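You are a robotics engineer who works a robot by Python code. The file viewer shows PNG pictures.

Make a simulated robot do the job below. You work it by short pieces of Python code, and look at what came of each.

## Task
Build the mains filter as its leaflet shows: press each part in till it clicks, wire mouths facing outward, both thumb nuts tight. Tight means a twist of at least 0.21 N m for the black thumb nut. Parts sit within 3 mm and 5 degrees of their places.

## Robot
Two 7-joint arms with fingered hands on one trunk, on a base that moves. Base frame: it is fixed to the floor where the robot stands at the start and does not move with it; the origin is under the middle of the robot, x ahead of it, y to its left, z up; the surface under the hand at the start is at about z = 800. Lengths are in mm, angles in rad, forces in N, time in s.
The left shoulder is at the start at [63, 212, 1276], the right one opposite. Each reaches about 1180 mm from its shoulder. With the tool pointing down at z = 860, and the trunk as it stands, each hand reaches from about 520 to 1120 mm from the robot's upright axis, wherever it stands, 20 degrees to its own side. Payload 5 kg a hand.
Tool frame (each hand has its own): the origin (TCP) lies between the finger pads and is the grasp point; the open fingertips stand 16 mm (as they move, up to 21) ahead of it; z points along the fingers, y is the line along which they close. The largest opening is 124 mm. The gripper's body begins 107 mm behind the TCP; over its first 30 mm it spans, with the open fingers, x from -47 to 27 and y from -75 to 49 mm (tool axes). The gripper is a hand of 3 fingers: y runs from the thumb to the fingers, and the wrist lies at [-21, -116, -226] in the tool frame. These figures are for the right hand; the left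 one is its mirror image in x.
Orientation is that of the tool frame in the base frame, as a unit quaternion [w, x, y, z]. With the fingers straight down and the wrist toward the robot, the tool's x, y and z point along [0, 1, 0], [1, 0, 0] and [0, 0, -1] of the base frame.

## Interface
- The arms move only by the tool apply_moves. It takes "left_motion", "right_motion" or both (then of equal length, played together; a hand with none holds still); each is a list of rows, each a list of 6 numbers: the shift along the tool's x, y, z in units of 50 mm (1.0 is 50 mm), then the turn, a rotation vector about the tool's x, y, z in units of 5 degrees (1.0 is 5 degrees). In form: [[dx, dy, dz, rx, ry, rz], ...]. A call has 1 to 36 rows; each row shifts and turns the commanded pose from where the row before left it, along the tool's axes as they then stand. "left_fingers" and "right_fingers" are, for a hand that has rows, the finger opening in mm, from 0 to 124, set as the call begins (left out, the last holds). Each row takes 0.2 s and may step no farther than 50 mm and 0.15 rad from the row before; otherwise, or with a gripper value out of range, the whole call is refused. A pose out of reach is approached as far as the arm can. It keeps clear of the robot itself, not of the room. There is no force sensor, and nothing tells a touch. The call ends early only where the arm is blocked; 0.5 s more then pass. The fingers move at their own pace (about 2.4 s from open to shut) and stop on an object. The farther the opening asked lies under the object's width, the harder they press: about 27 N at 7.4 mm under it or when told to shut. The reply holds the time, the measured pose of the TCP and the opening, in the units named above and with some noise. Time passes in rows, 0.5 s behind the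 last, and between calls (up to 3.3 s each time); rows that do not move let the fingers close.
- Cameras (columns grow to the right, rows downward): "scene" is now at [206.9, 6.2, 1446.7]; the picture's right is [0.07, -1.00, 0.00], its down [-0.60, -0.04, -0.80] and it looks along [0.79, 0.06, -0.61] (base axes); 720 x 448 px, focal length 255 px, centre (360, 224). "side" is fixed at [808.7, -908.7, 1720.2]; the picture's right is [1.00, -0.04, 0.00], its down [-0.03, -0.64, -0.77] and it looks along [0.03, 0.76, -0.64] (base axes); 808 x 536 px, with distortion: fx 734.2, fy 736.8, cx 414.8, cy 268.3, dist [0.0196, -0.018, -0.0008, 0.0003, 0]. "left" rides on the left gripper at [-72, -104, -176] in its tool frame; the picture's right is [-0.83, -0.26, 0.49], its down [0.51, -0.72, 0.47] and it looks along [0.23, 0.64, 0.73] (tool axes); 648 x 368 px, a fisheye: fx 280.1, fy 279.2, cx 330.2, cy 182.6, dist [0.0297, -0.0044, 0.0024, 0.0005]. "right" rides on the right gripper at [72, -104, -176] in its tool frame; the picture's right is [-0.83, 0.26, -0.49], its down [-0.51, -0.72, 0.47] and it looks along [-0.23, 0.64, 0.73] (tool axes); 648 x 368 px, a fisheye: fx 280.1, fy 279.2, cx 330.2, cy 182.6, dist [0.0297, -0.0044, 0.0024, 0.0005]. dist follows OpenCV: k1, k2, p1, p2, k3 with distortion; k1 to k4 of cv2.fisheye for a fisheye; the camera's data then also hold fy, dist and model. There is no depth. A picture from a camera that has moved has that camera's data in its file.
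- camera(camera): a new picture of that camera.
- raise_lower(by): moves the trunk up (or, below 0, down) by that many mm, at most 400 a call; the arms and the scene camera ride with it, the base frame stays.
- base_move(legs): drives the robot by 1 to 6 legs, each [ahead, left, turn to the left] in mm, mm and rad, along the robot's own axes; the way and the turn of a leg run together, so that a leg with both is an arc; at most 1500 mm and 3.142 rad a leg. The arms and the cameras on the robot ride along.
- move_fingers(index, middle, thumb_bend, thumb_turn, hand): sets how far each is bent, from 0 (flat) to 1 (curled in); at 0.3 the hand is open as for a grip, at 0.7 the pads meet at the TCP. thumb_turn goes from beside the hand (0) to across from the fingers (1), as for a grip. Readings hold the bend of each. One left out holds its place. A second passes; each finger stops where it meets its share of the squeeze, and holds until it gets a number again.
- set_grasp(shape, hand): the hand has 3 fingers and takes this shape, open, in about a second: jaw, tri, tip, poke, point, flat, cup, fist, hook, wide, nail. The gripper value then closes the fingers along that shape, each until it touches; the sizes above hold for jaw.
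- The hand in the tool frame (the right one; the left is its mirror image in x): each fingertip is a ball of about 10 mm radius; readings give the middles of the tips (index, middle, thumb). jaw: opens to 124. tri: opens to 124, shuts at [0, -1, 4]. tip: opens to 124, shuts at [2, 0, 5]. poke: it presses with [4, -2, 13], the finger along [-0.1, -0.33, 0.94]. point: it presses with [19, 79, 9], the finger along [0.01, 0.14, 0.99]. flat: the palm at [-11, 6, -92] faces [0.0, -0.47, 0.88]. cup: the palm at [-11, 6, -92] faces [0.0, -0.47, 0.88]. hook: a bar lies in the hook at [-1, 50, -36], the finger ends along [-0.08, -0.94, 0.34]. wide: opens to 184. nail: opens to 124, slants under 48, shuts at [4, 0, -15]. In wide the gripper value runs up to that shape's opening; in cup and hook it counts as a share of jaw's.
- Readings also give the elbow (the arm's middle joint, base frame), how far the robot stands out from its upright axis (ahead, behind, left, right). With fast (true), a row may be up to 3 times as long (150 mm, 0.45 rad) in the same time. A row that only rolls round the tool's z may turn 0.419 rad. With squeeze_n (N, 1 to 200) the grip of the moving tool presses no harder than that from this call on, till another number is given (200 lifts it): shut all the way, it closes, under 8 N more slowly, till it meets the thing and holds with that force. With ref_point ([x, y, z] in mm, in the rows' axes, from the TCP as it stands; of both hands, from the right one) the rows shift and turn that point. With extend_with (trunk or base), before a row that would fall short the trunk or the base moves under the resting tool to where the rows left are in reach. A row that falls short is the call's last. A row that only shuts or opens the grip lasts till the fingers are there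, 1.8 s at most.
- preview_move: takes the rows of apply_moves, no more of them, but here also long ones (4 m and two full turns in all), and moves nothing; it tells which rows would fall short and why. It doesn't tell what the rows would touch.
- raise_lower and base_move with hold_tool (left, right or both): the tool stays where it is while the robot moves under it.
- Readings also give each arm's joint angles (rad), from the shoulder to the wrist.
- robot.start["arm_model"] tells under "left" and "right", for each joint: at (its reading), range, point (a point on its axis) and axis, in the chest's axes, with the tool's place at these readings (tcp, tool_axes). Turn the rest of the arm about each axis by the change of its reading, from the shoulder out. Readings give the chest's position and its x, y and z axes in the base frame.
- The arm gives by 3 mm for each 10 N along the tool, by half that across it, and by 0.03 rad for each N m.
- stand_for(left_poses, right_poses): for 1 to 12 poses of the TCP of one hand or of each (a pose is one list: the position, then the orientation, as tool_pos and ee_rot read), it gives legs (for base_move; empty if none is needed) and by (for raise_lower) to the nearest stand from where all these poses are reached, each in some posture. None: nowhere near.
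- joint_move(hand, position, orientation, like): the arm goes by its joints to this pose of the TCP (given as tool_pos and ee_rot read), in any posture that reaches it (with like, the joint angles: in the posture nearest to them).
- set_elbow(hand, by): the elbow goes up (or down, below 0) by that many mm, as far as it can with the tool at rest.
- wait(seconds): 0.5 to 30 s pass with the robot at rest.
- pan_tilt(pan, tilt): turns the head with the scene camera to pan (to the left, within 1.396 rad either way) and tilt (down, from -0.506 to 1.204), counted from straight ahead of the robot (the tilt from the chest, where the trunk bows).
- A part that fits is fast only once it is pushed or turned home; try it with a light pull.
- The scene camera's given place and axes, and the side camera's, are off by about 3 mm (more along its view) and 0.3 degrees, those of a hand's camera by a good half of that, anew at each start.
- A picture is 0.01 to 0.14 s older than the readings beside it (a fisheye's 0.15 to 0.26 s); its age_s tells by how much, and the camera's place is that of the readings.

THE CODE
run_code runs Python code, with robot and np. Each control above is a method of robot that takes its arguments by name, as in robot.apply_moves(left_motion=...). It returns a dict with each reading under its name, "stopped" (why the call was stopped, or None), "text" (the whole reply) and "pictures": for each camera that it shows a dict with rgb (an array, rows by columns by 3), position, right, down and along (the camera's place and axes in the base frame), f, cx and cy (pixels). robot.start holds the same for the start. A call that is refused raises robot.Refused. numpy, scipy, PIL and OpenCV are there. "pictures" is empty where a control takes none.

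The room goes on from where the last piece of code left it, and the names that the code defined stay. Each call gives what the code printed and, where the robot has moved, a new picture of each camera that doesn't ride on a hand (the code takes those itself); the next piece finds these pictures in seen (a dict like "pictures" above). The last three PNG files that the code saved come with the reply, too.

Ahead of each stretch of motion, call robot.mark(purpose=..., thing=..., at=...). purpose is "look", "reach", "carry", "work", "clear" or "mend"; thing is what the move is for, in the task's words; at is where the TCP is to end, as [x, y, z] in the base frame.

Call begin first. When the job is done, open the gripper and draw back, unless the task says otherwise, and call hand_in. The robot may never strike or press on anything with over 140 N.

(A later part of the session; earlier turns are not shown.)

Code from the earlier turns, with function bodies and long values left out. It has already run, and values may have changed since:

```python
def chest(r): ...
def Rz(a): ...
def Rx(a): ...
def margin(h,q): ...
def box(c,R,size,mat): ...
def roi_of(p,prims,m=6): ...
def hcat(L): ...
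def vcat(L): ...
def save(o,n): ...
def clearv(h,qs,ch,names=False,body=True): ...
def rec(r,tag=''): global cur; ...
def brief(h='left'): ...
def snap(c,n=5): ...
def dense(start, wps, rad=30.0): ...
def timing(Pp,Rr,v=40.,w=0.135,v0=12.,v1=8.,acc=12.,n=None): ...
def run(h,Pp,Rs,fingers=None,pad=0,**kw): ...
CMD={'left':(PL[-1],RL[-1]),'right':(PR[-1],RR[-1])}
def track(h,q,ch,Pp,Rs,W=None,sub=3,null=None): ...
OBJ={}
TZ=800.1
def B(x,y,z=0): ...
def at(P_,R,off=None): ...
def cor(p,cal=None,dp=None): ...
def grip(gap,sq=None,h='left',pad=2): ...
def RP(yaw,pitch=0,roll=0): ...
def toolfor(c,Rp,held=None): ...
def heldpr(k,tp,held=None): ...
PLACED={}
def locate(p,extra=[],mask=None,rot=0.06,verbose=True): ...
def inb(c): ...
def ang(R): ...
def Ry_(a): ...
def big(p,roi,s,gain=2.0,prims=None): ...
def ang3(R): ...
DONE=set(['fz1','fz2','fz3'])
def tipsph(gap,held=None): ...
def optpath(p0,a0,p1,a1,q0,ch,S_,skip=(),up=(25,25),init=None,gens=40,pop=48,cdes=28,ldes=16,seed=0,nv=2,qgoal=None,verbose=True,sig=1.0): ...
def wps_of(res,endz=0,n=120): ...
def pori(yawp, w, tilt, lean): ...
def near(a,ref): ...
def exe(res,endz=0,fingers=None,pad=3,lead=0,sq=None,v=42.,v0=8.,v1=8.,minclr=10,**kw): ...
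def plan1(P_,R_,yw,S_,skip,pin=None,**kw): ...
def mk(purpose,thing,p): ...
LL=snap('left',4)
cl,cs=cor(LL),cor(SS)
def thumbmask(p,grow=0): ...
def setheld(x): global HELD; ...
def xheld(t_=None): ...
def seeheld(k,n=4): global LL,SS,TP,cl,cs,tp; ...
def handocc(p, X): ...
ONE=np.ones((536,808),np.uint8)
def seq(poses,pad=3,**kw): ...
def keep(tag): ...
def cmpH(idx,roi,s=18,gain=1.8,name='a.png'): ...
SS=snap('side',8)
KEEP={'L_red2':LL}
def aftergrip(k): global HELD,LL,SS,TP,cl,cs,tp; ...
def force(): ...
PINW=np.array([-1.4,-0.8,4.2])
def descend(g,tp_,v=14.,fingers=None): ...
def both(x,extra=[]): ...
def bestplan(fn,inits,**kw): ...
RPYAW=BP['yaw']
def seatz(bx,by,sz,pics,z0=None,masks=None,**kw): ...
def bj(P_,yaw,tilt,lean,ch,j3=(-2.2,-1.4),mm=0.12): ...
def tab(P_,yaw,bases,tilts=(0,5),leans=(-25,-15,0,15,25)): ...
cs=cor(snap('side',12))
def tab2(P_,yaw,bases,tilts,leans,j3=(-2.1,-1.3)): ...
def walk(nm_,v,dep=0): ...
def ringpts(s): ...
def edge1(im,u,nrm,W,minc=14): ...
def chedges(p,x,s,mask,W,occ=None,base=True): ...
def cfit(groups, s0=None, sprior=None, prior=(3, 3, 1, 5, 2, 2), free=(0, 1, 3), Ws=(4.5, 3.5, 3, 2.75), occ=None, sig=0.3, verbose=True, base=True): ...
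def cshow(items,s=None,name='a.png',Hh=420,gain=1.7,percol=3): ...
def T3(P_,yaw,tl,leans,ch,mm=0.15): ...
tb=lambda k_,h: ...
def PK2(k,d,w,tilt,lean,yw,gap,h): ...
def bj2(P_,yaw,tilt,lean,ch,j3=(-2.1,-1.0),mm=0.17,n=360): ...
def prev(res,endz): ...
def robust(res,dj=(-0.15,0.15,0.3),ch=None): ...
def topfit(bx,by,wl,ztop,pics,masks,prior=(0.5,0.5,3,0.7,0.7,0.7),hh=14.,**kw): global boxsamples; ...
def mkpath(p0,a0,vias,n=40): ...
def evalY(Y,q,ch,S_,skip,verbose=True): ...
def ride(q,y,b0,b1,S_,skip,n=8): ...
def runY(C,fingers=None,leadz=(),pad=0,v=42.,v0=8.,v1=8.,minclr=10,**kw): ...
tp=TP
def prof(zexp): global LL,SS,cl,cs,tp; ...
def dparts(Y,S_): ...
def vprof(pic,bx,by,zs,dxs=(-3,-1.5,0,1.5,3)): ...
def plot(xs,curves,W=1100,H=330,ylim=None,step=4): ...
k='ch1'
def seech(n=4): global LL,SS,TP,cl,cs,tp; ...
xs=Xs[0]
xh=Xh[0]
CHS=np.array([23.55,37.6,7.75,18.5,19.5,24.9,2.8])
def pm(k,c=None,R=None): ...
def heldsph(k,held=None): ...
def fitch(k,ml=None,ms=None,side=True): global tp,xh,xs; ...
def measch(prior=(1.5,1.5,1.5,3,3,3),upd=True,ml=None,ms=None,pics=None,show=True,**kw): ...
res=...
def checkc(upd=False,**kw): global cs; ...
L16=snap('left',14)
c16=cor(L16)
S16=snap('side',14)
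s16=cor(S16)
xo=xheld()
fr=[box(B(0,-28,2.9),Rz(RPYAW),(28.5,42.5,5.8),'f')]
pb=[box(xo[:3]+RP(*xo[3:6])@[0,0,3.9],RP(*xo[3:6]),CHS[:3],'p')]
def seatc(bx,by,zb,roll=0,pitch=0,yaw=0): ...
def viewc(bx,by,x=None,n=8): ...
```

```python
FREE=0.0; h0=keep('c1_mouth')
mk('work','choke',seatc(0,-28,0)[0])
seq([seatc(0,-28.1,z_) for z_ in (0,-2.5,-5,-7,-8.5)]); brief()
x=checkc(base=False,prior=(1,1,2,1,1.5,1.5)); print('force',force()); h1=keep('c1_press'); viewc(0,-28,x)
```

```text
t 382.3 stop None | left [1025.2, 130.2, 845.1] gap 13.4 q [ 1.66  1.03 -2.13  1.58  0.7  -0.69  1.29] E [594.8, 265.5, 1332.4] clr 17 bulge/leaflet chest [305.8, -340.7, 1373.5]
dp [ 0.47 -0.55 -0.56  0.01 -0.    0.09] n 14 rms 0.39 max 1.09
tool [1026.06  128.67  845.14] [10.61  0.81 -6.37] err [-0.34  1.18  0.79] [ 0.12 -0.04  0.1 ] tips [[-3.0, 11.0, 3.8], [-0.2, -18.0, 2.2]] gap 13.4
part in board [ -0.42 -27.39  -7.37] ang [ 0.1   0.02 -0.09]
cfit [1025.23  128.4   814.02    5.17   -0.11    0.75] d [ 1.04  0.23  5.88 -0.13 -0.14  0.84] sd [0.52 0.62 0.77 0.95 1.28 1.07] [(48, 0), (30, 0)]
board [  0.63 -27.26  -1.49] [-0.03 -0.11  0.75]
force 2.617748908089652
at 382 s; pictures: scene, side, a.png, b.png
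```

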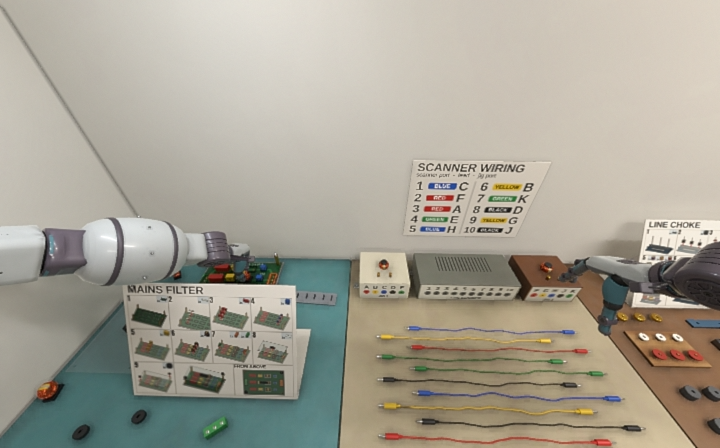

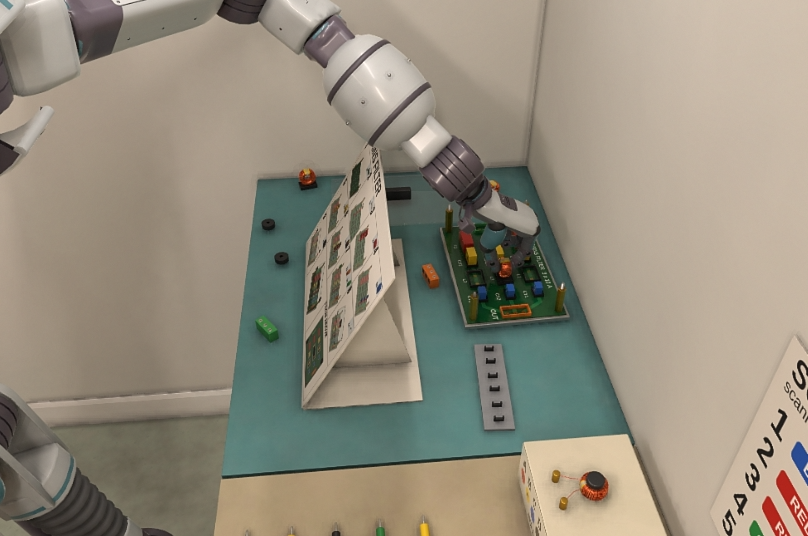

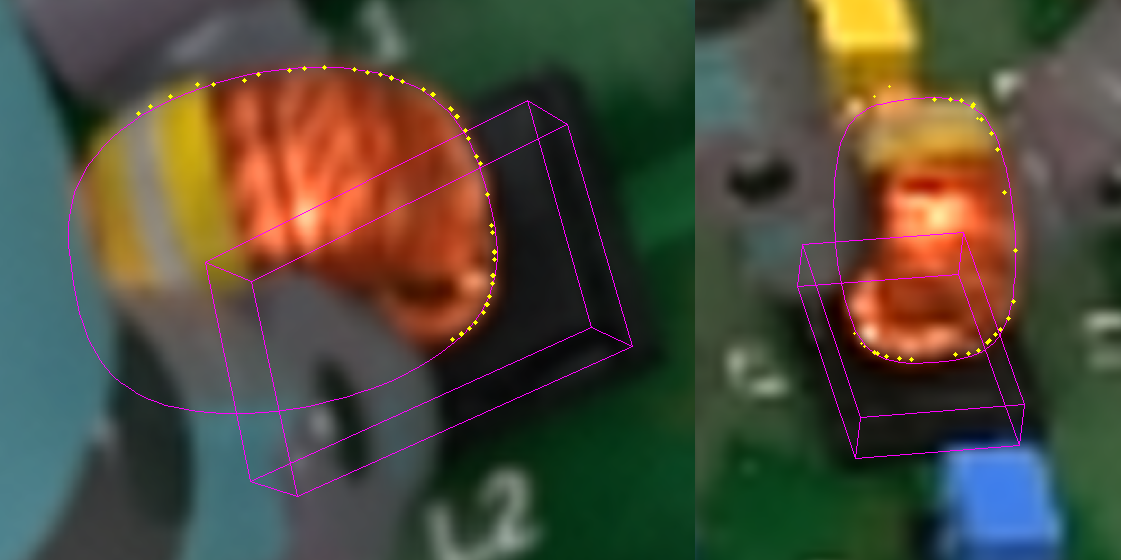

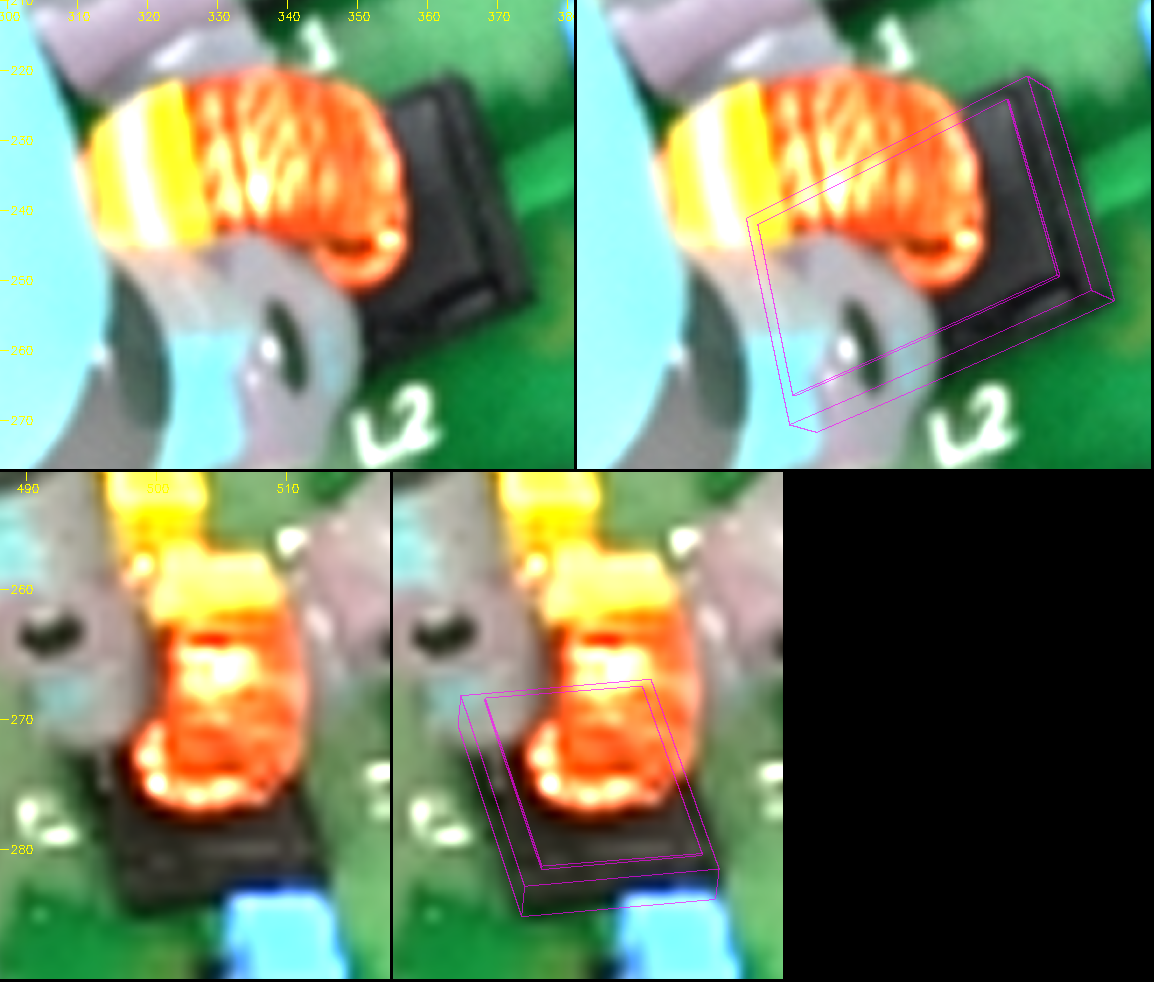

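```python
def fitseat(bx,by,z0=1,prior=(0.5,0.5,4,0.7,1.0,1.0),pics=None,show=True,base=False,**kw):
    pics=pics or [cl,cs]; mm=[thumbmask(p) if p['cam']!='side' else ONE for p in pics]
    X,_,E,sd=cfit([(np.r_[B(bx,by,z0),RPYAW,0,0],pics,mm)],free=(0,1,2,3,4,5),prior=prior,occ=handocc,base=base,verbose=False,**kw); x=X[0]
    print('seat',inb(x[:3]),ang(RP(*x[3:6])),'sd',sd[:3],[len(e[0]) for e in E[0]])
    if show: cshow([(x,p,e) for p,e in zip(pics,E[0])],Hh=560)
    return x
x=fitseat(0,-28)
cmpH([h0,h1],(492,252,520,288),20,gain=2.5,name='b.png')
```

```text
seat [  0.16 -27.99   0.02] [-0.06 -0.01  0.31] sd [0.35 0.38 0.66] [48, 29]
at 382 s; pictures: a.png, b.png
```

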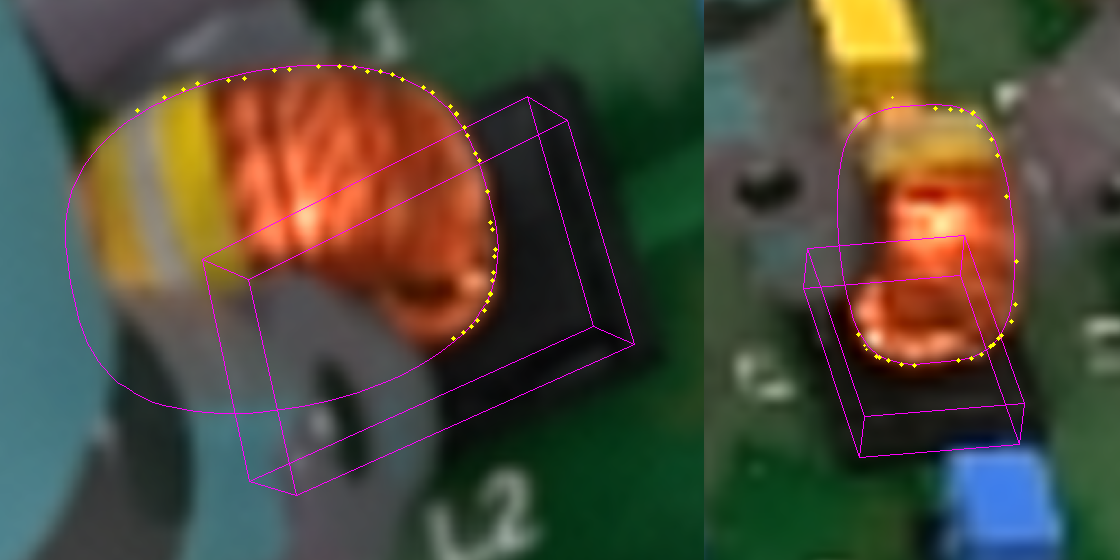

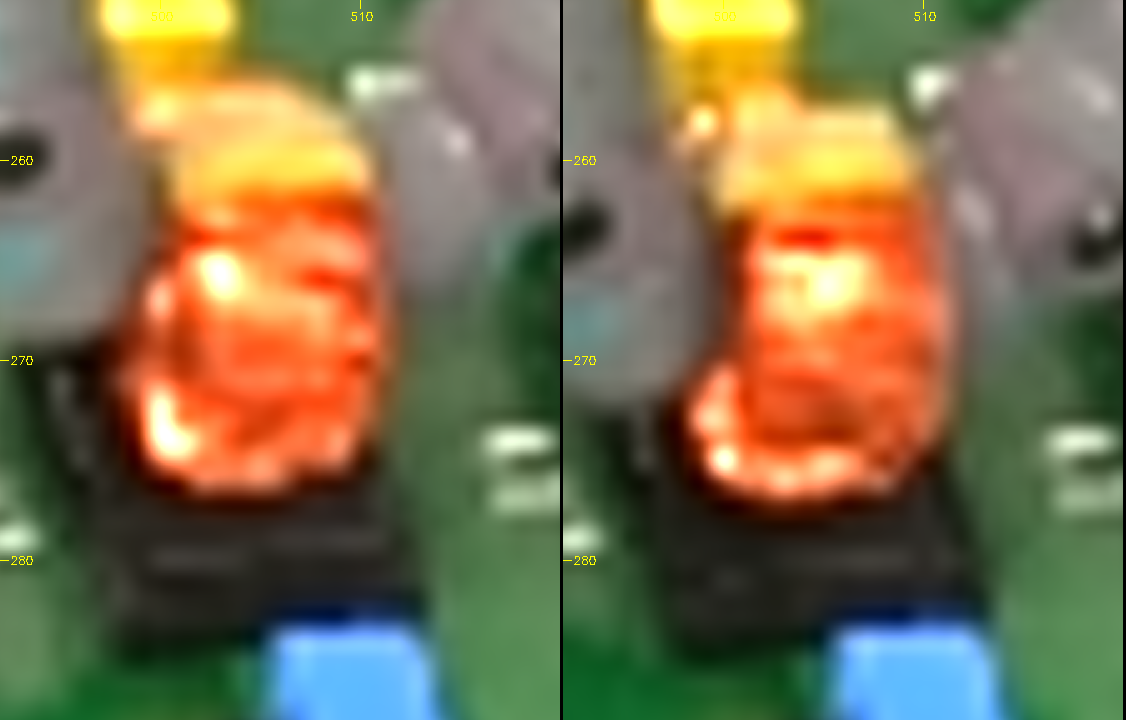

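```python
setheld(x)
p0,R0=CMD['left']; run('left',[p0+[0.2*f,-0.6*f,-7.8*f] for f in (0.35,0.65,0.85,1)],[R0]*4,pad=3); brief()
seeheld(k); locate(SS,extra=heldpr(k,tp),verbose=False); cs=cor(SS); print('force',force()); x=fitseat(0,-28); h2=keep('c1_press2')
cmpH([h0,h1,h2],(494,252,518,288),18,gain=2.5,name='b.png')
```

```text
held [-4.08 -0.99 29.36] board [  0.16 -27.99   0.02] [-0.06 -0.01  0.31]
t 383.8 stop None | left [1025.5, 130.5, 842.4] gap 13.4 q [ 1.65  1.03 -2.12  1.57  0.68 -0.69  1.31] E [596.3, 265.2, 1329.1] clr 14 bulge/leaflet chest [304.8, -341.6, 1373.0]
dp [ 1.79  0.82 -0.3   0.06 -0.01  0.07] n 14 rms 0.38 max 0.96
tool [1027.11  128.73  843.52] [10.67  0.3  -6.37] err [0.51 1.84 6.96] [ 0.18 -0.55  0.09] tips [[-3.4, 9.0, 4.2], [0.3, -17.4, 2.4]] gap 13.4
part in board [  1.47 -28.    -1.61] ang [ 0.    0.05 -0.19]
force 23.205049154305094
seat [  0.28 -28.     0.16] [-0.05  0.01  0.18] sd [0.36 0.39 0.68] [48, 27]
at 384 s; pictures: scene, side, a.png, b.png
```

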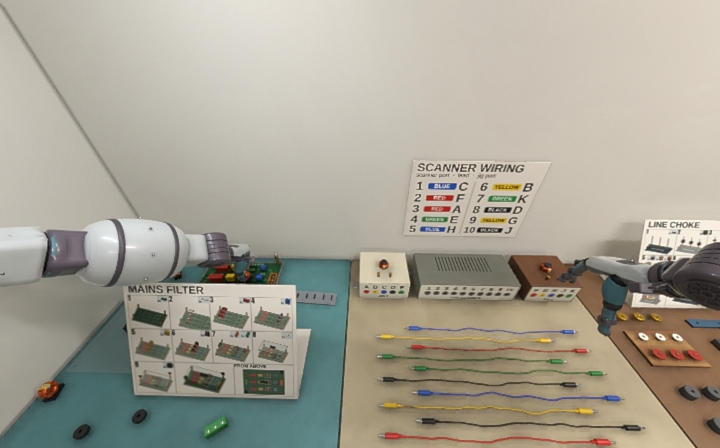

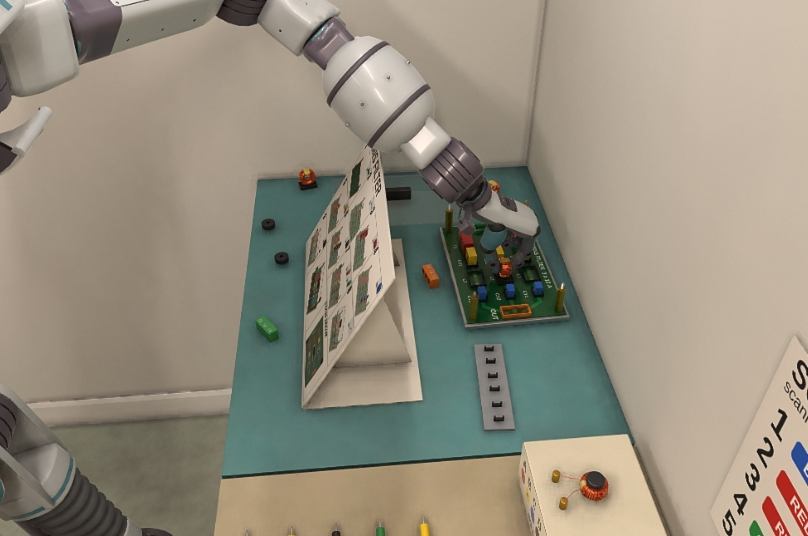

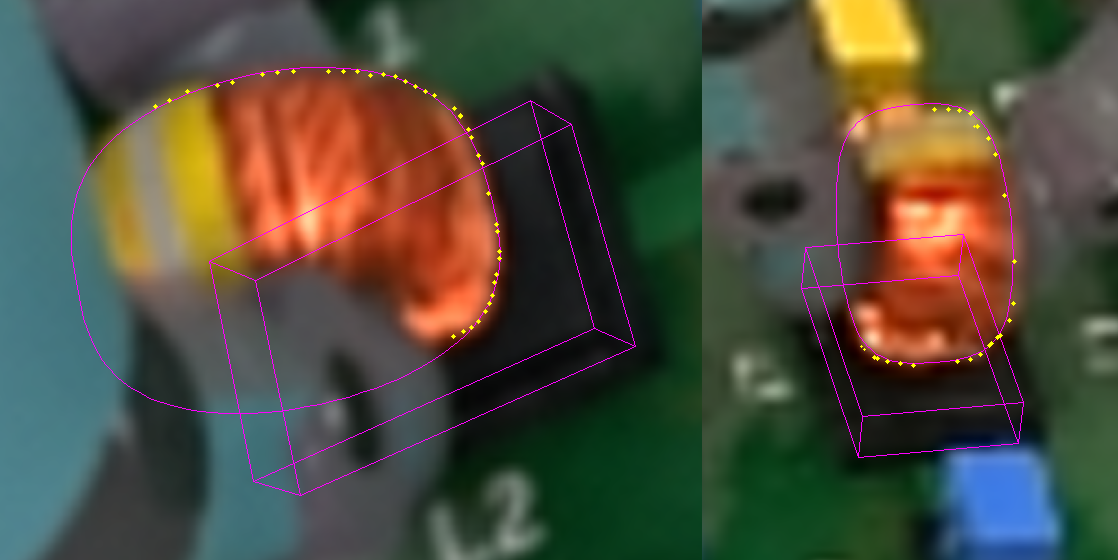

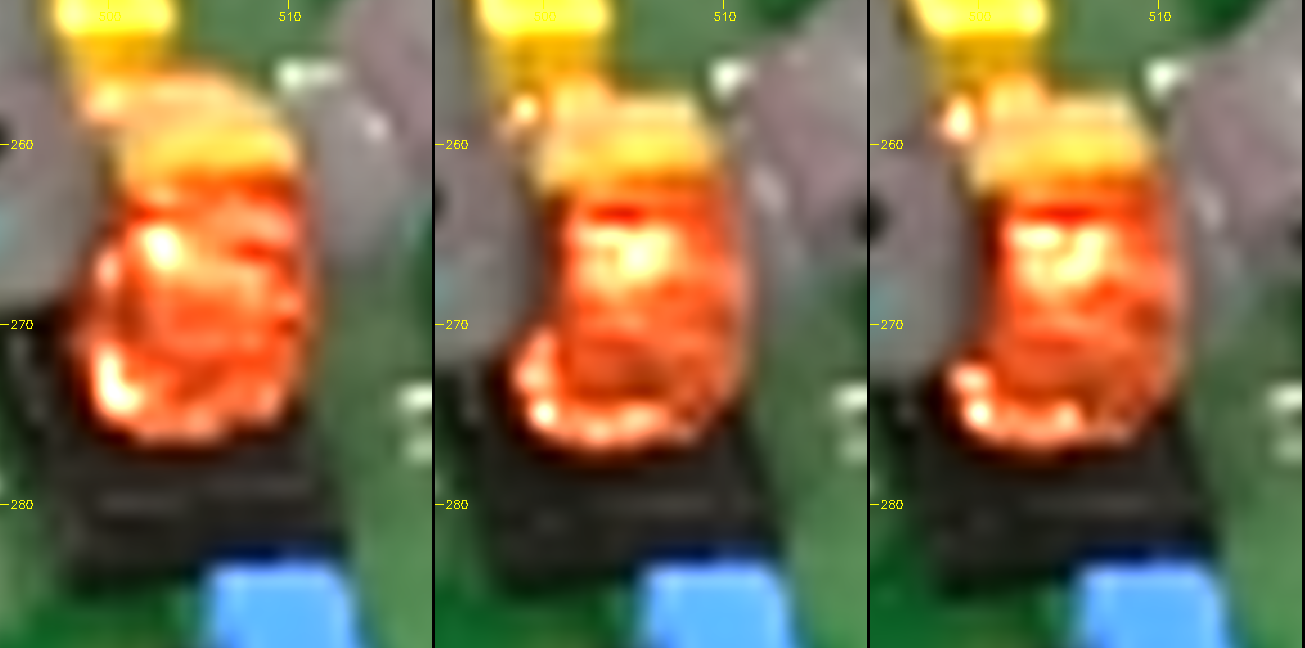

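```python
p0,R0=CMD['left']; run('left',[p0+[0,0.5*f/9.6,f] for f in (4,7,9,9.8)],[R0]*4,pad=3); brief()
seeheld(k); locate(SS,extra=heldpr(k,tp),verbose=False); cs=cor(SS); print('force',force()); x=fitseat(0,-28); h3=keep('c1_pull')
cmpH([h0,h2,h3],(494,252,518,288),18,gain=2.5,name='b.png')
```

```text
t 385.3 stop None | left [1025.7, 129.6, 845.0] gap 12.5 q [ 1.66  1.03 -2.12  1.58  0.69 -0.7   1.29] E [593.0, 267.0, 1327.9] clr 15 bulge/leaflet chest [307.2, -338.6, 1373.0]
dp [ 0.58 -0.77 -0.77  0.01 -0.    0.07] n 14 rms 0.41 max 1.12
tool [1026.44  128.86  844.64] [10.53  0.7  -6.32] err [-0.16  1.46 -1.71] [ 0.04 -0.14  0.14] tips [[-2.8, 10.7, 4.4], [-1.0, -17.1, 3.1]] gap 12.5
part in board [  0.61 -27.85  -0.48] ang [-0.14 -0.04  0.2 ]
force -5.703648200612861
seat [  0.14 -28.01   0.03] [-0.04  0.02  0.33] sd [0.37 0.38 0.65] [46, 27]
at 385 s; pictures: scene, side, a.png, b.png
```

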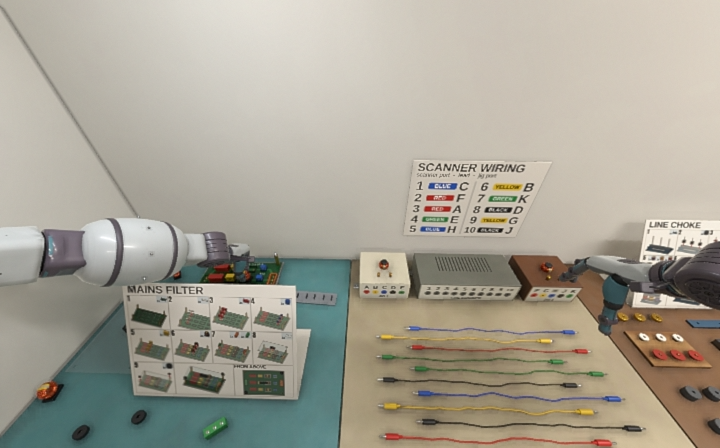

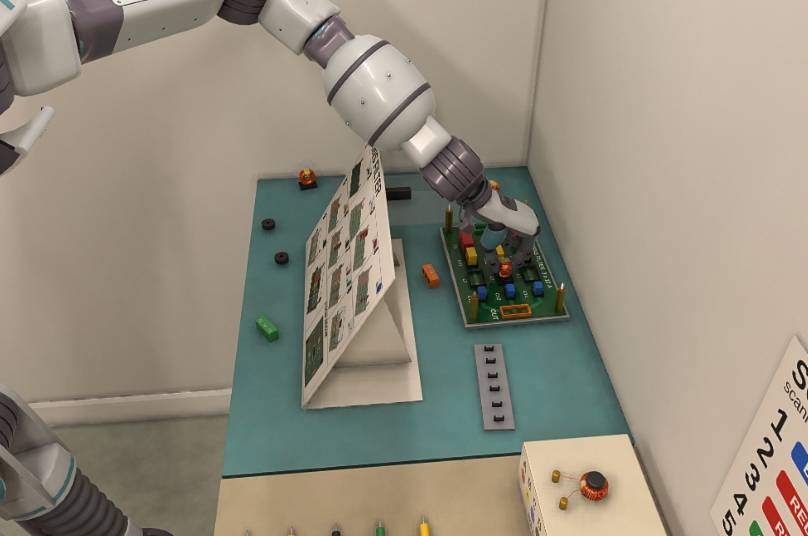

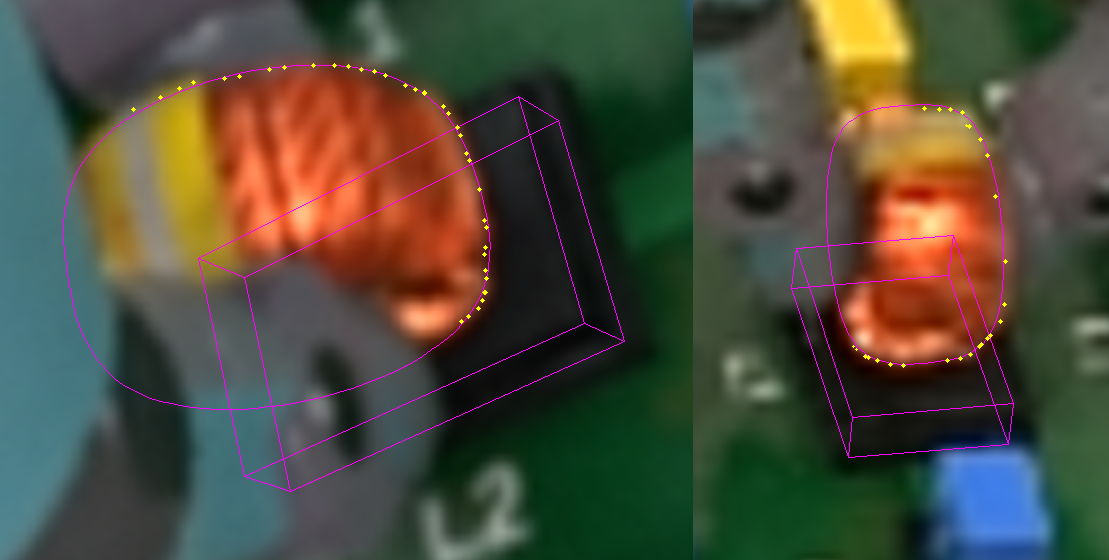

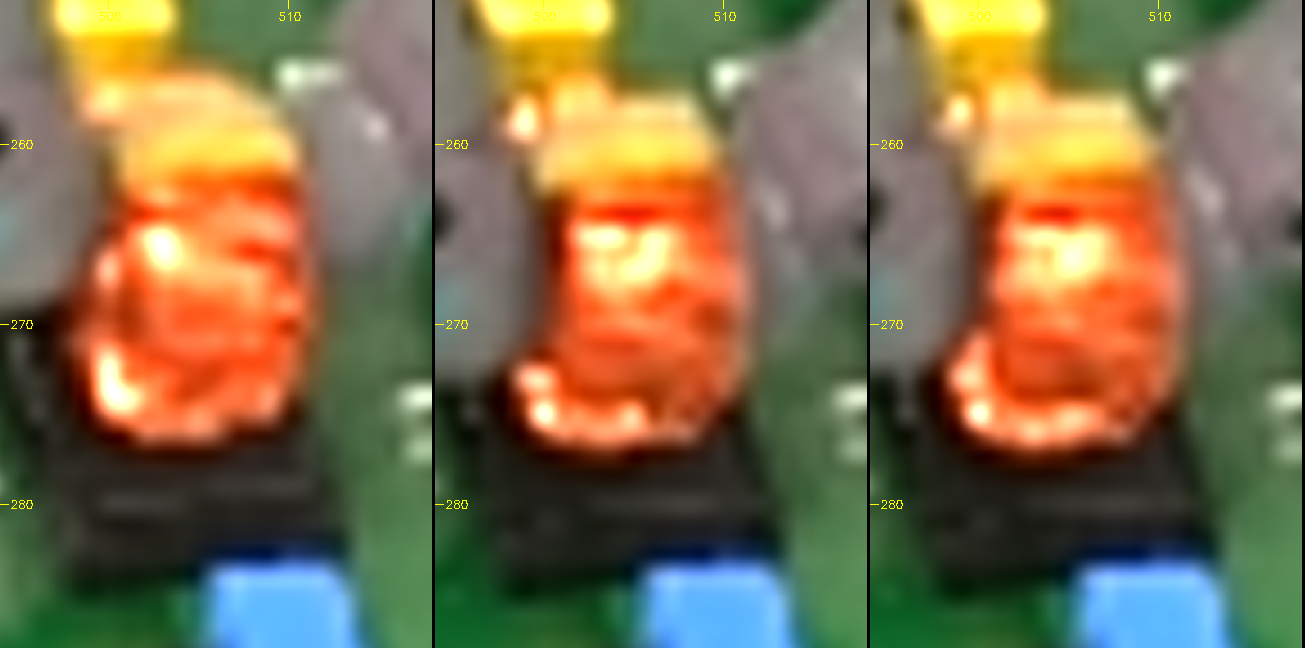

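```python
DONE.add('ch1'); PLACED['L2']=pm('ch1',B(0,-28,0),Rz(RPYAW))
ch=chest(cur); o=OBJ['ch2']; Pg=np.r_[o['c'][:2],TZ+35]
leans=(-40,-35,-30,-25,-20,-10,0,10,20,25,30,35)
print(leans)
for yaw in(-50,-40,-30,-20,130,120,110):
    for tl in(-8,-2,5):
        print(yaw,tl,T3(Pg,yaw,tl,leans,ch))
for tl in(-8,-2,5):
    print('L1',tl,T3(B(52,-28,35),9,tl,leans,ch))
for tl in(-8,-2,5):
    print('L3r',tl,T3(B(-52,-28,35),-171,tl,leans,ch), '|',T3(B(-52,-28,35),9,tl,leans,ch))
```

```text
(-40, -35, -30, -25, -20, -10, 0, 10, 20, 25, 30, 35)
-50 -8  31  22  10  -3 -16   -   -   -   -   -   -   -
-50 -2  41  34  22  11  -1   -   -   -   -   -   -   -
-50 5  50  48  40  29  18   -   -   -   -   -   -   -
-40 -8   -  44  35  21   7 -22   -   -   -   -   -   -
-40 -2  44  50  45  34  19  -9   -   -   -   -   -   -
-40 5  32  41  51  47  34   7   -   -   -   -   -   -
-30 -8   -   -  49  43  31  -2   -   -   -   -   -   -
-30 -2  25  31  41  53  41   8   -   -   -   -   -   -
-30 5  17  27  39  48  49  21   -   -   -   -   -   -
-20 -8  14  23  31  39  49  20 -14   -   -   -   -   -
-20 -2   7  19  27  38  50  26  -8   -   -   -   -   -
-20 5   4  16  28  39  48  34   1   -   -   -   -   -
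130 -8   -   -   -   -   -   -   - -29  -2  11   2 -33
130 -2   -   -   -   -   -   -   - -17   9  23  -7 -45
130 5   -   -   -   -   -   -   -  -3  24  26 -15 -49
120 -8   -   -   -   -   -   -   - -13  16   7 -11 -45
120 -2   -   -   -   -   -   -   -  -5  24  13  -4 -43
120 5   -   -   -   -   -   - -23   6  29  16  -2 -43
110 -8   -   -   -   -   -   - -26   5   9  -4 -20 -49
110 -2   -   -   -   -   -   - -20  10  14  -0 -15 -44
110 5   -   -   -   -   -   - -14  17  15   1 -12 -35
L1 -8  -3  -0   3   6   9  11   9   2 -29 -45 -54 -36
L1 -2  19  19  19  20  20  21  22  17  -1 -14 -19 -38
L1 5  15  15  15  15  16  16  17  18  19  13   3 -12
L3r -8   -   -   -   -   -   -   - -17   -   -   -   - | -38 -36 -30 -23 -21 -27 -31 -31 -27 -24   -   -
L3r -2   -  19   -   -   -   -   9   3  -3  -5  -8   - | -24 -15 -10  -6 -10 -14 -16 -19 -18 -24 -29 -33
L3r 5  45   -   -   -   -   -  36  28  21  17  14  10 | -11  -2   7  14  15  14  12   7  -3 -12 -22 -34
at 385 s; pictures: none, as the robot has not moved
```

```python
def exe(res,endz=0,fingers=None,pad=3,lead=0,sq=None,v=42.,v0=8.,v1=8.,minclr=10,leadz=None,**kw):
    w=wps_of(res,endz); Pp,Rs=timing(*dense(CMD['left'],w,0),v=v,v0=v0,v1=v1,**kw)
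    ch=chest(cur); qs=track('left',cur['left_joint angles'],ch,Pp,Rs); c,nm=clearv('left',qs,ch,True); mg=margin('left',qs)
    print('rows',len(Pp),'minclr %.0f %s margin %.2f dq %.2f'%(c.min(),nm[c.argmin()],mg.min(),np.abs(np.diff(qs,axis=0)).max()),'pred',qs[-1])
    assert c.min()>minclr and mg.min()>0.08
    if leadz is None: leadz=[0.3*(i+1) for i in range(lead)]
    if len(leadz): Pp=np.r_[[CMD['left'][0]+(np.array([0,0,z_]) if np.ndim(z_)==0 else np.array(z_)) for z_ in leadz],Pp]; Rs=np.r_[[CMD['left'][1]]*len(leadz),Rs]
    r=run('left',Pp,Rs,fingers,pad,**({} if sq is None else {'squeeze_n':sq})); brief(); return r
k='ch2'; o=OBJ[k]; ZC=35.5
Rg=pori(o['yaw']+2,19.5,-1,-32); Pg=np.r_[o['c'][:2],TZ+ZC]; g=at(Pg,Rg,PINW); print(g[0],ang3(Rg))
res=bestplan(lambda **kw:plan1(Pg,Rg,-48,tipsph(34),('L2','ch2'),pin=PINW,up=(32,35),gens=45,ldes=22,**kw),[None,np.r_[20,20,0,0,30,0,0,0,0,0,30,0,0,0],np.r_[20,20,0,0,40,0,0,-8,0,0,40,10,0,-8]])
robust(res)
```

```text
[1035.77  404.18  841.74] [-48.33  -2.91 -31.9 ]
cost 599 len 358 zmax 903 | clr min 18 end 29 low 23 | margin 0.26 J6max -0.35 | qend [ 1.12  1.17 -1.44  0.95  2.61 -0.47 -2.03]
cost 599 len 364 zmax 915 | clr min 18 end 29 low 22 | margin 0.26 J6max -0.35 | qend [ 1.12  1.17 -1.44  0.95  2.61 -0.47 -2.03]
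cost 599 len 360 zmax 910 | clr min 18 end 29 low 22 | margin 0.26 J6max -0.35 | qend [ 1.12  1.17 -1.44  0.95  2.61 -0.47 -2.03]
[[1027.  127.  846.   10.    1.   -6.]
 [1029.  133.  886.    9.    2.   -6.]
 [1036.  155.  893.    5.    4.   -7.]
 [1042.  185.  898.   -1.    5.   -7.]
 [1042.  218.  905.   -7.    5.   -8.]
 [1039.  255.  909.  -15.    4.  -11.]
 [1036.  304.  908.  -26.    2.  -16.]
 [1035.  359.  898.  -38.   -1.  -25.]
 [1036.  398.  884.  -47.   -3.  -31.]]
c [18. 44. 47. 49. 52. 55. 58. 60. 57. 55. 52. 50. 49. 48. 47. 47. 47. 48. 49. 50. 51. 52. 54. 56. 57. 59. 61. 61. 65. 55. 46. 39. 33. 28. 27. 29.]
low [ 5. 37. 40. 42. 41. 40. 38. 37. 35. 35. 35. 36. 37. 39. 41. 43. 46. 48. 49. 43. 37. 31. 26. 23. 22. 24. 30. 36. 41. 48. 54. 60. 61. 57. 54. 19.]
-0.15 [27. 51. 53. 56. 59. 64. 63. 60. 57. 55. 52. 50. 49. 48. 47. 47. 47. 48. 49. 50. 51. 53. 54. 56. 58. 59. 61. 61. 65. 56. 47. 39. 33. 29. 28. 30.]
0.15 [10. 36. 39. 42. 44. 47. 49. 54. 56. 55. 52. 50. 49. 48. 47. 47. 47. 48. 49. 50. 51. 53. 54. 56. 58. 59. 61. 61. 65. 55. 46. 39. 32. 27. 25. 27.]
0.3 [ 3. 29. 32. 34. 37. 40. 42. 45. 49. 51. 52. 50. 49. 48. 47. 47. 47. 48. 49. 50. 51. 53. 54. 56. 58. 59. 61. 61. 65. 55. 46. 39. 31. 26. 24. 26.]
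at 385 s; pictures: none, as the robot has not moved
```

```python
prev(res,30)
c,nm=clearv('left',res['qs'],chest(cur),True)
for i in range(0,36,3): print(res['Y'][i].round(0),res['qs'][i],'%.0f'%c[i],nm[i])
print(res['qs'][-1],c[-1],nm[-1])
Hn=(g[1].T@(o['c']-g[0]),g[1].T@Rz(o['yaw'])); p1,R1=toolfor(B(52,-28,0),Rz(RPYAW),Hn); print(p1,ang3(R1))
r2=optpath(res['p1'],res['a1'],p1,near(ang3(R1),9),res['qs'][-1],chest(cur),tipsph(14,heldsph('ch2',Hn)),('ch2',),up=(20,48),gens=35,ldes=20)
print(r2['c'].round(0))
```

```text
13 every row is in reach
left fingertips at the last pose, as now bent (base frame): [[1041.0, 398.0, 866.0], [1009.0, 392.0, 938.0], [1024.0, 419.0, 867.0]]
[1027.  127.  846.   10.    1.   -6.] [ 1.66  1.03 -2.12  1.58  0.7  -0.7   1.29] 18 bulge/leaflet
[1028.  130.  884.   10.    1.   -6.] [ 1.73  1.06 -2.13  1.62  0.77 -0.73  1.21] 49 bulge/leaflet
[1032.  143.  890.    8.    2.   -6.] [ 1.76  1.06 -2.15  1.58  0.87 -0.69  1.09] 58 bulge/leaflet
[1038.  162.  894.    4.    4.   -7.] [ 1.78  1.06 -2.17  1.53  1.   -0.63  0.9 ] 55 pip/Bwall
[1042.  185.  898.   -1.    5.   -7.] [ 1.81  1.06 -2.2   1.47  1.16 -0.57  0.68] 49 pip/Bwall
[1043.  209.  903.   -5.    6.   -8.] [ 1.82  1.08 -2.21  1.42  1.29 -0.53  0.45] 47 pip/Bwall
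[1041.  236.  908.  -11.    5.   -9.] [ 1.82  1.11 -2.21  1.39  1.41 -0.48  0.22] 49 pip/Bwall
[1038.  266.  910.  -17.    4.  -12.] [ 1.8   1.14 -2.19  1.36  1.54 -0.43 -0.07] 52 pip/Bwall
[1036.  304.  908.  -26.    2.  -16.] [ 1.74  1.18 -2.13  1.31  1.73 -0.37 -0.47] 57 pip/Bwall
[1035.  346.  901.  -35.   -0.  -23.] [ 1.57  1.23 -1.93  1.23  2.04 -0.35 -1.04] 61 cam/leaflet
[1036.  382.  891.  -43.   -2.  -28.] [ 1.34  1.24 -1.66  1.12  2.35 -0.4  -1.6 ] 46 bulge/Lwall
[1036.  403.  880.  -48.   -3.  -32.] [ 1.21  1.22 -1.5   1.03  2.52 -0.46 -1.91] 28 wrist/Lwall
[ 1.12  1.17 -1.44  0.95  2.61 -0.47 -2.03] 28.642285069543888 wrist/Lwall
[1077.21  131.41  855.34] [ 10.27  -2.91 -31.9 ]
cost 621 len 377 zmax 920 | clr min 20 end 20 low 16 | margin 0.26 J6max -0.36 | qend [ 1.58  0.84 -2.04  1.47  0.51 -1.11  1.21]
[29. 28. 28. 29. 31. 33. 37. 40. 44. 49. 54. 60. 65. 62. 59. 57. 58. 60. 61. 64. 63. 62. 60. 57. 54. 50. 45. 41. 36. 32. 28. 25. 22. 20. 20. 20.]
at 385 s; pictures: scene, side
```

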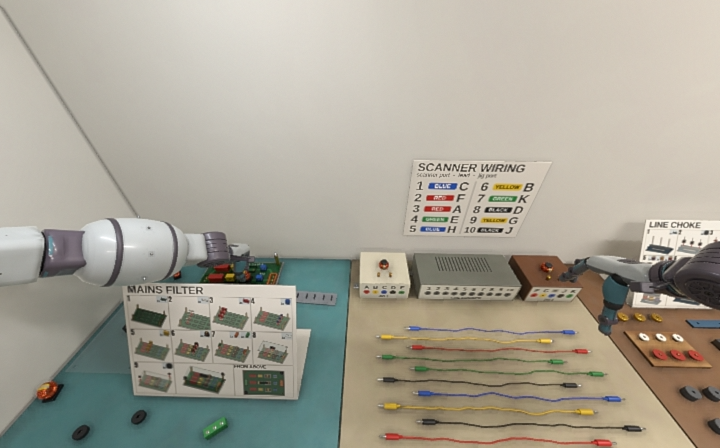

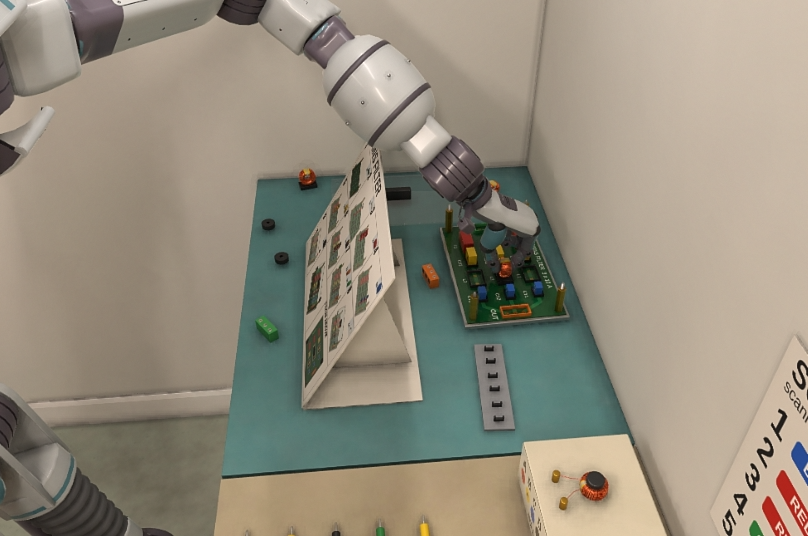

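```python
mk('clear','choke',CMD['left'][0]+[0,0,35])
mk('reach','choke',g[0])
exe(res,endz=32,fingers=34,leadz=(-1.5,-1.5)); YAW=-48
seech(); x0=np.r_[o['c'][:2],TZ,o['yaw'],0,0]
cshow([(x0,cl,None),(x0,cs,None)],Hh=500,name='a.png')
save(big(cl,(0,0,648,368),2,1.5),'b.png')
```

```text
rows 13 minclr 27 wrist/Lwall margin 0.30 dq 0.39 pred [ 1.2   1.21 -1.5   1.02  2.56 -0.46 -1.95]
t 389.0 stop None | left [1034.1, 407.5, 873.5] gap 36.7 q [ 1.14  1.21 -1.41  1.01  2.49 -0.48 -1.91] E [492.4, 307.4, 1257.0] clr 23 wrist/Lwall chest [307.6, -339.4, 1372.9]
tool [1033.78  405.47  874.86] [-48.03  -2.78 -31.88] err [-1.98  1.29  1.12] tips [[0.0, 26.7, 5.5], [-0.1, -27.5, 4.0]] gap 36.7
at 389 s; pictures: scene, side, a.png, b.png
```

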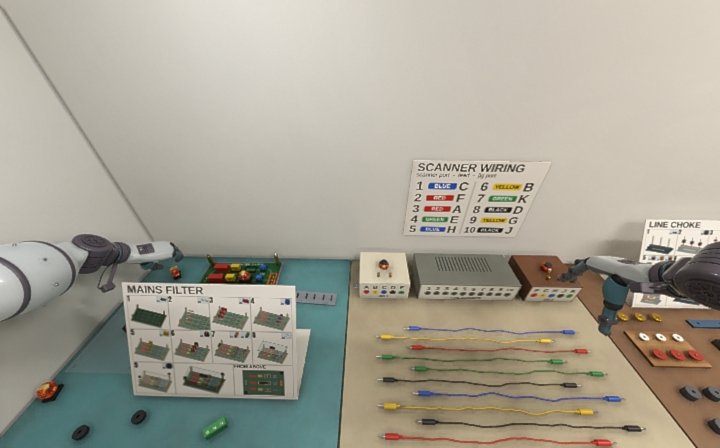

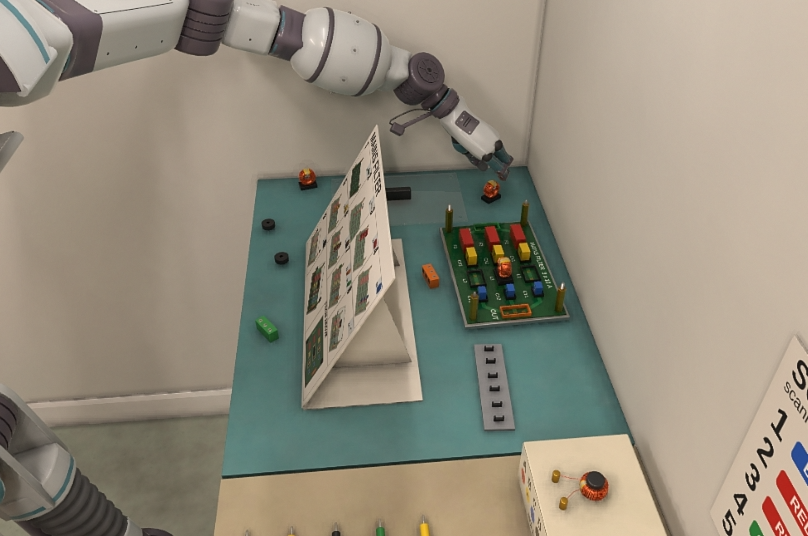

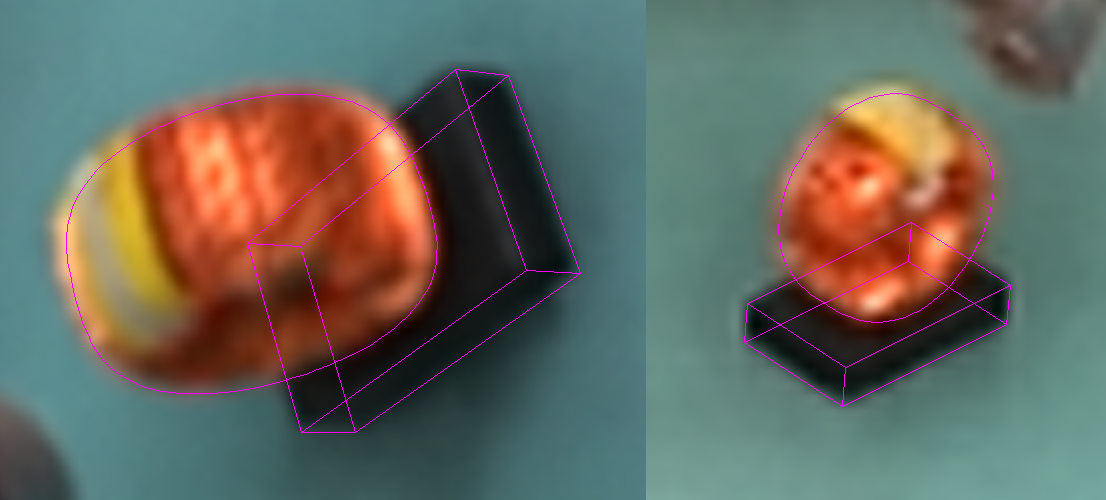

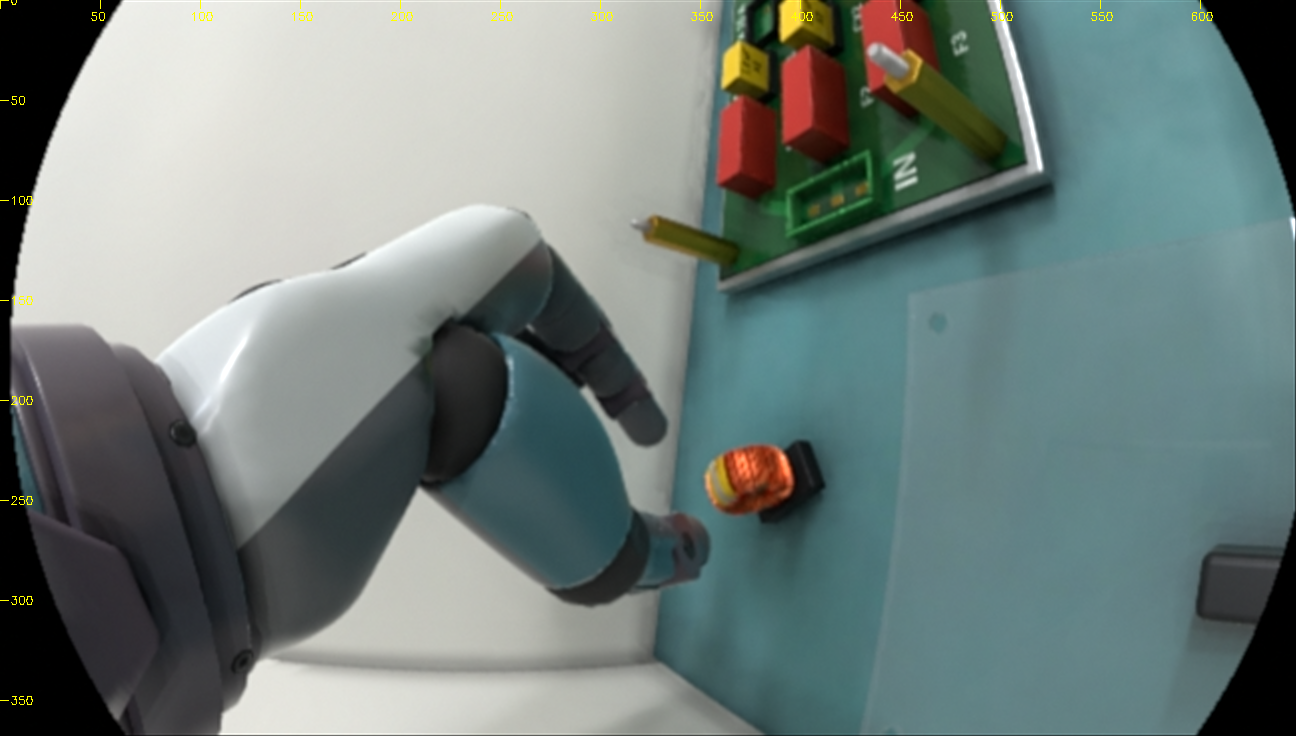

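```python
KEEP['L_ch2']=snap('left',16); KEEP['S_ch2']=snap('side',16); cl=cor(KEEP['L_ch2']); cs=cor(KEEP['S_ch2'])
fitch(k)
X,s2,E,sd=cfit([(xh,[cl],[thumbmask(LL)]),(xs,[cs],[ONE])],free=(0,1,2,3),prior=(2,2,0.7,5,1,1),sprior=[1,1,1,1,1,1,0.5])
```

```text
cfit [1036.34  405.8   801.9   -52.96    0.      0.  ] d [0.19 0.5  0.   0.44 0.   0.  ] sd [0.4  0.52 2.71] [(37, 14)]
cfit [1035.37  404.79  803.22  -53.99    0.      0.  ] d [-0.97 -1.01  1.32 -1.02  0.    0.  ] sd [0.6  0.12 0.56 0.61] [(88, 50)]
tool corr [ 0.97  1.01 -1.32] yaw -53.936620099032
cfit [1035.05  404.73  803.25  -54.69    0.      0.  ] d [-0.32 -0.06  0.03 -0.7   0.    0.  ] sd [0.72 0.12 0.62 0.69] [(90, 49)]
cfit [1036.18  405.67  801.86  -51.94    0.      0.  ] d [-0.16 -0.13 -0.04  1.03  0.    0.  ] sd [0.43 1.   0.63 2.68] [(37, 13)]
shape [23.81 37.05  8.23 18.67 19.27 25.32  3.06] [0.38 0.52 0.47 0.2  0.53 0.3  0.36]
at 389 s; pictures: a.png
```

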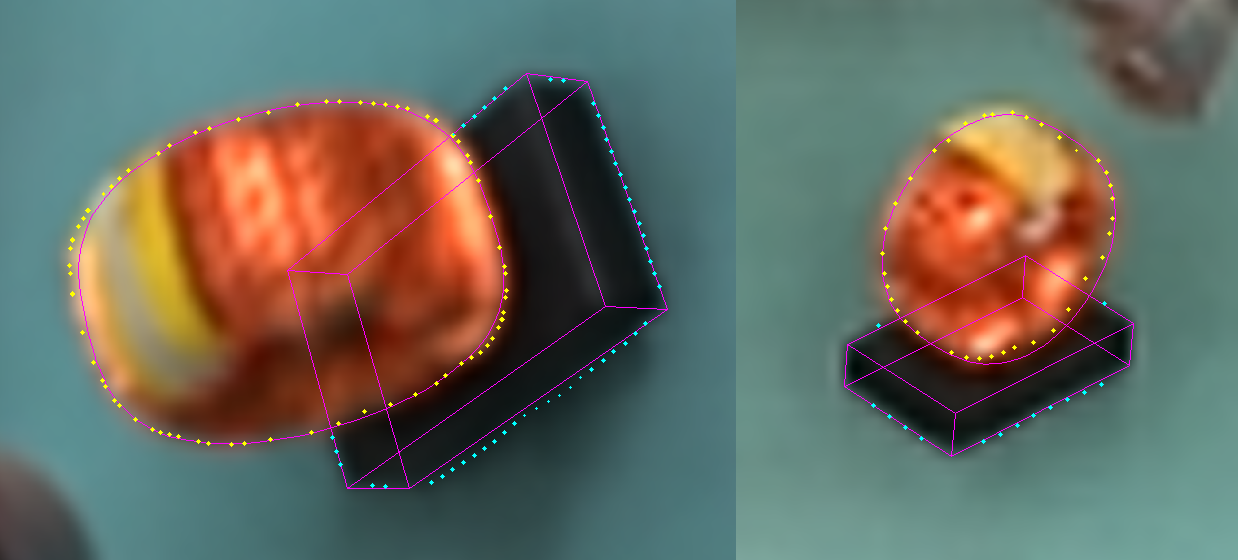

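```python
Rg=pori(o['yaw']+2,19.5,-1,-32); Pg=np.r_[o['c'][:2],TZ+ZC]; g=at(Pg,Rg,PINW); print(g[0]-tp[0],ang3(Rg))
descend(g,tp); grip(0,sq=17,pad=2); brief()
aftergrip(k); x=measch(prior=(3,3,0.8,3,2,2),pics=[cl],show=False); cshow([(x,cl,None),(x,cs,None)],Hh=560)
```

```text
[  1.2   -1.79 -31.8 ] [-48.87  -2.91 -31.9 ]
t 392.1 stop None | left [1035.5, 404.0, 841.2] gap 18.2 q [ 1.    1.15 -1.24  0.93  2.47 -0.51 -1.98] E [500.1, 295.2, 1227.0] clr 24 wrist/Lwall chest [307.2, -339.0, 1373.8]
tool [1036.05  404.38  839.88] [-49.08  -2.99 -32.15] vs goal [ 0.11 -0.3  -1.87] tips [[-2.8, 18.1, 4.7], [0.7, -16.0, 2.8]] 18.2
cfit [1035.54  404.89  801.69  -54.12    1.19    3.22] d [-0.8  -0.91 -0.21 -0.19  1.19  3.22] sd [0.82 0.18 0.64 0.75 1.2  0.68] [(65, 40)]
held [-20.32  -2.72  32.23] board [ 35.98 247.16 -13.81] [-59.33   1.19   3.22]
at 392 s; pictures: scene, side, a.png
```

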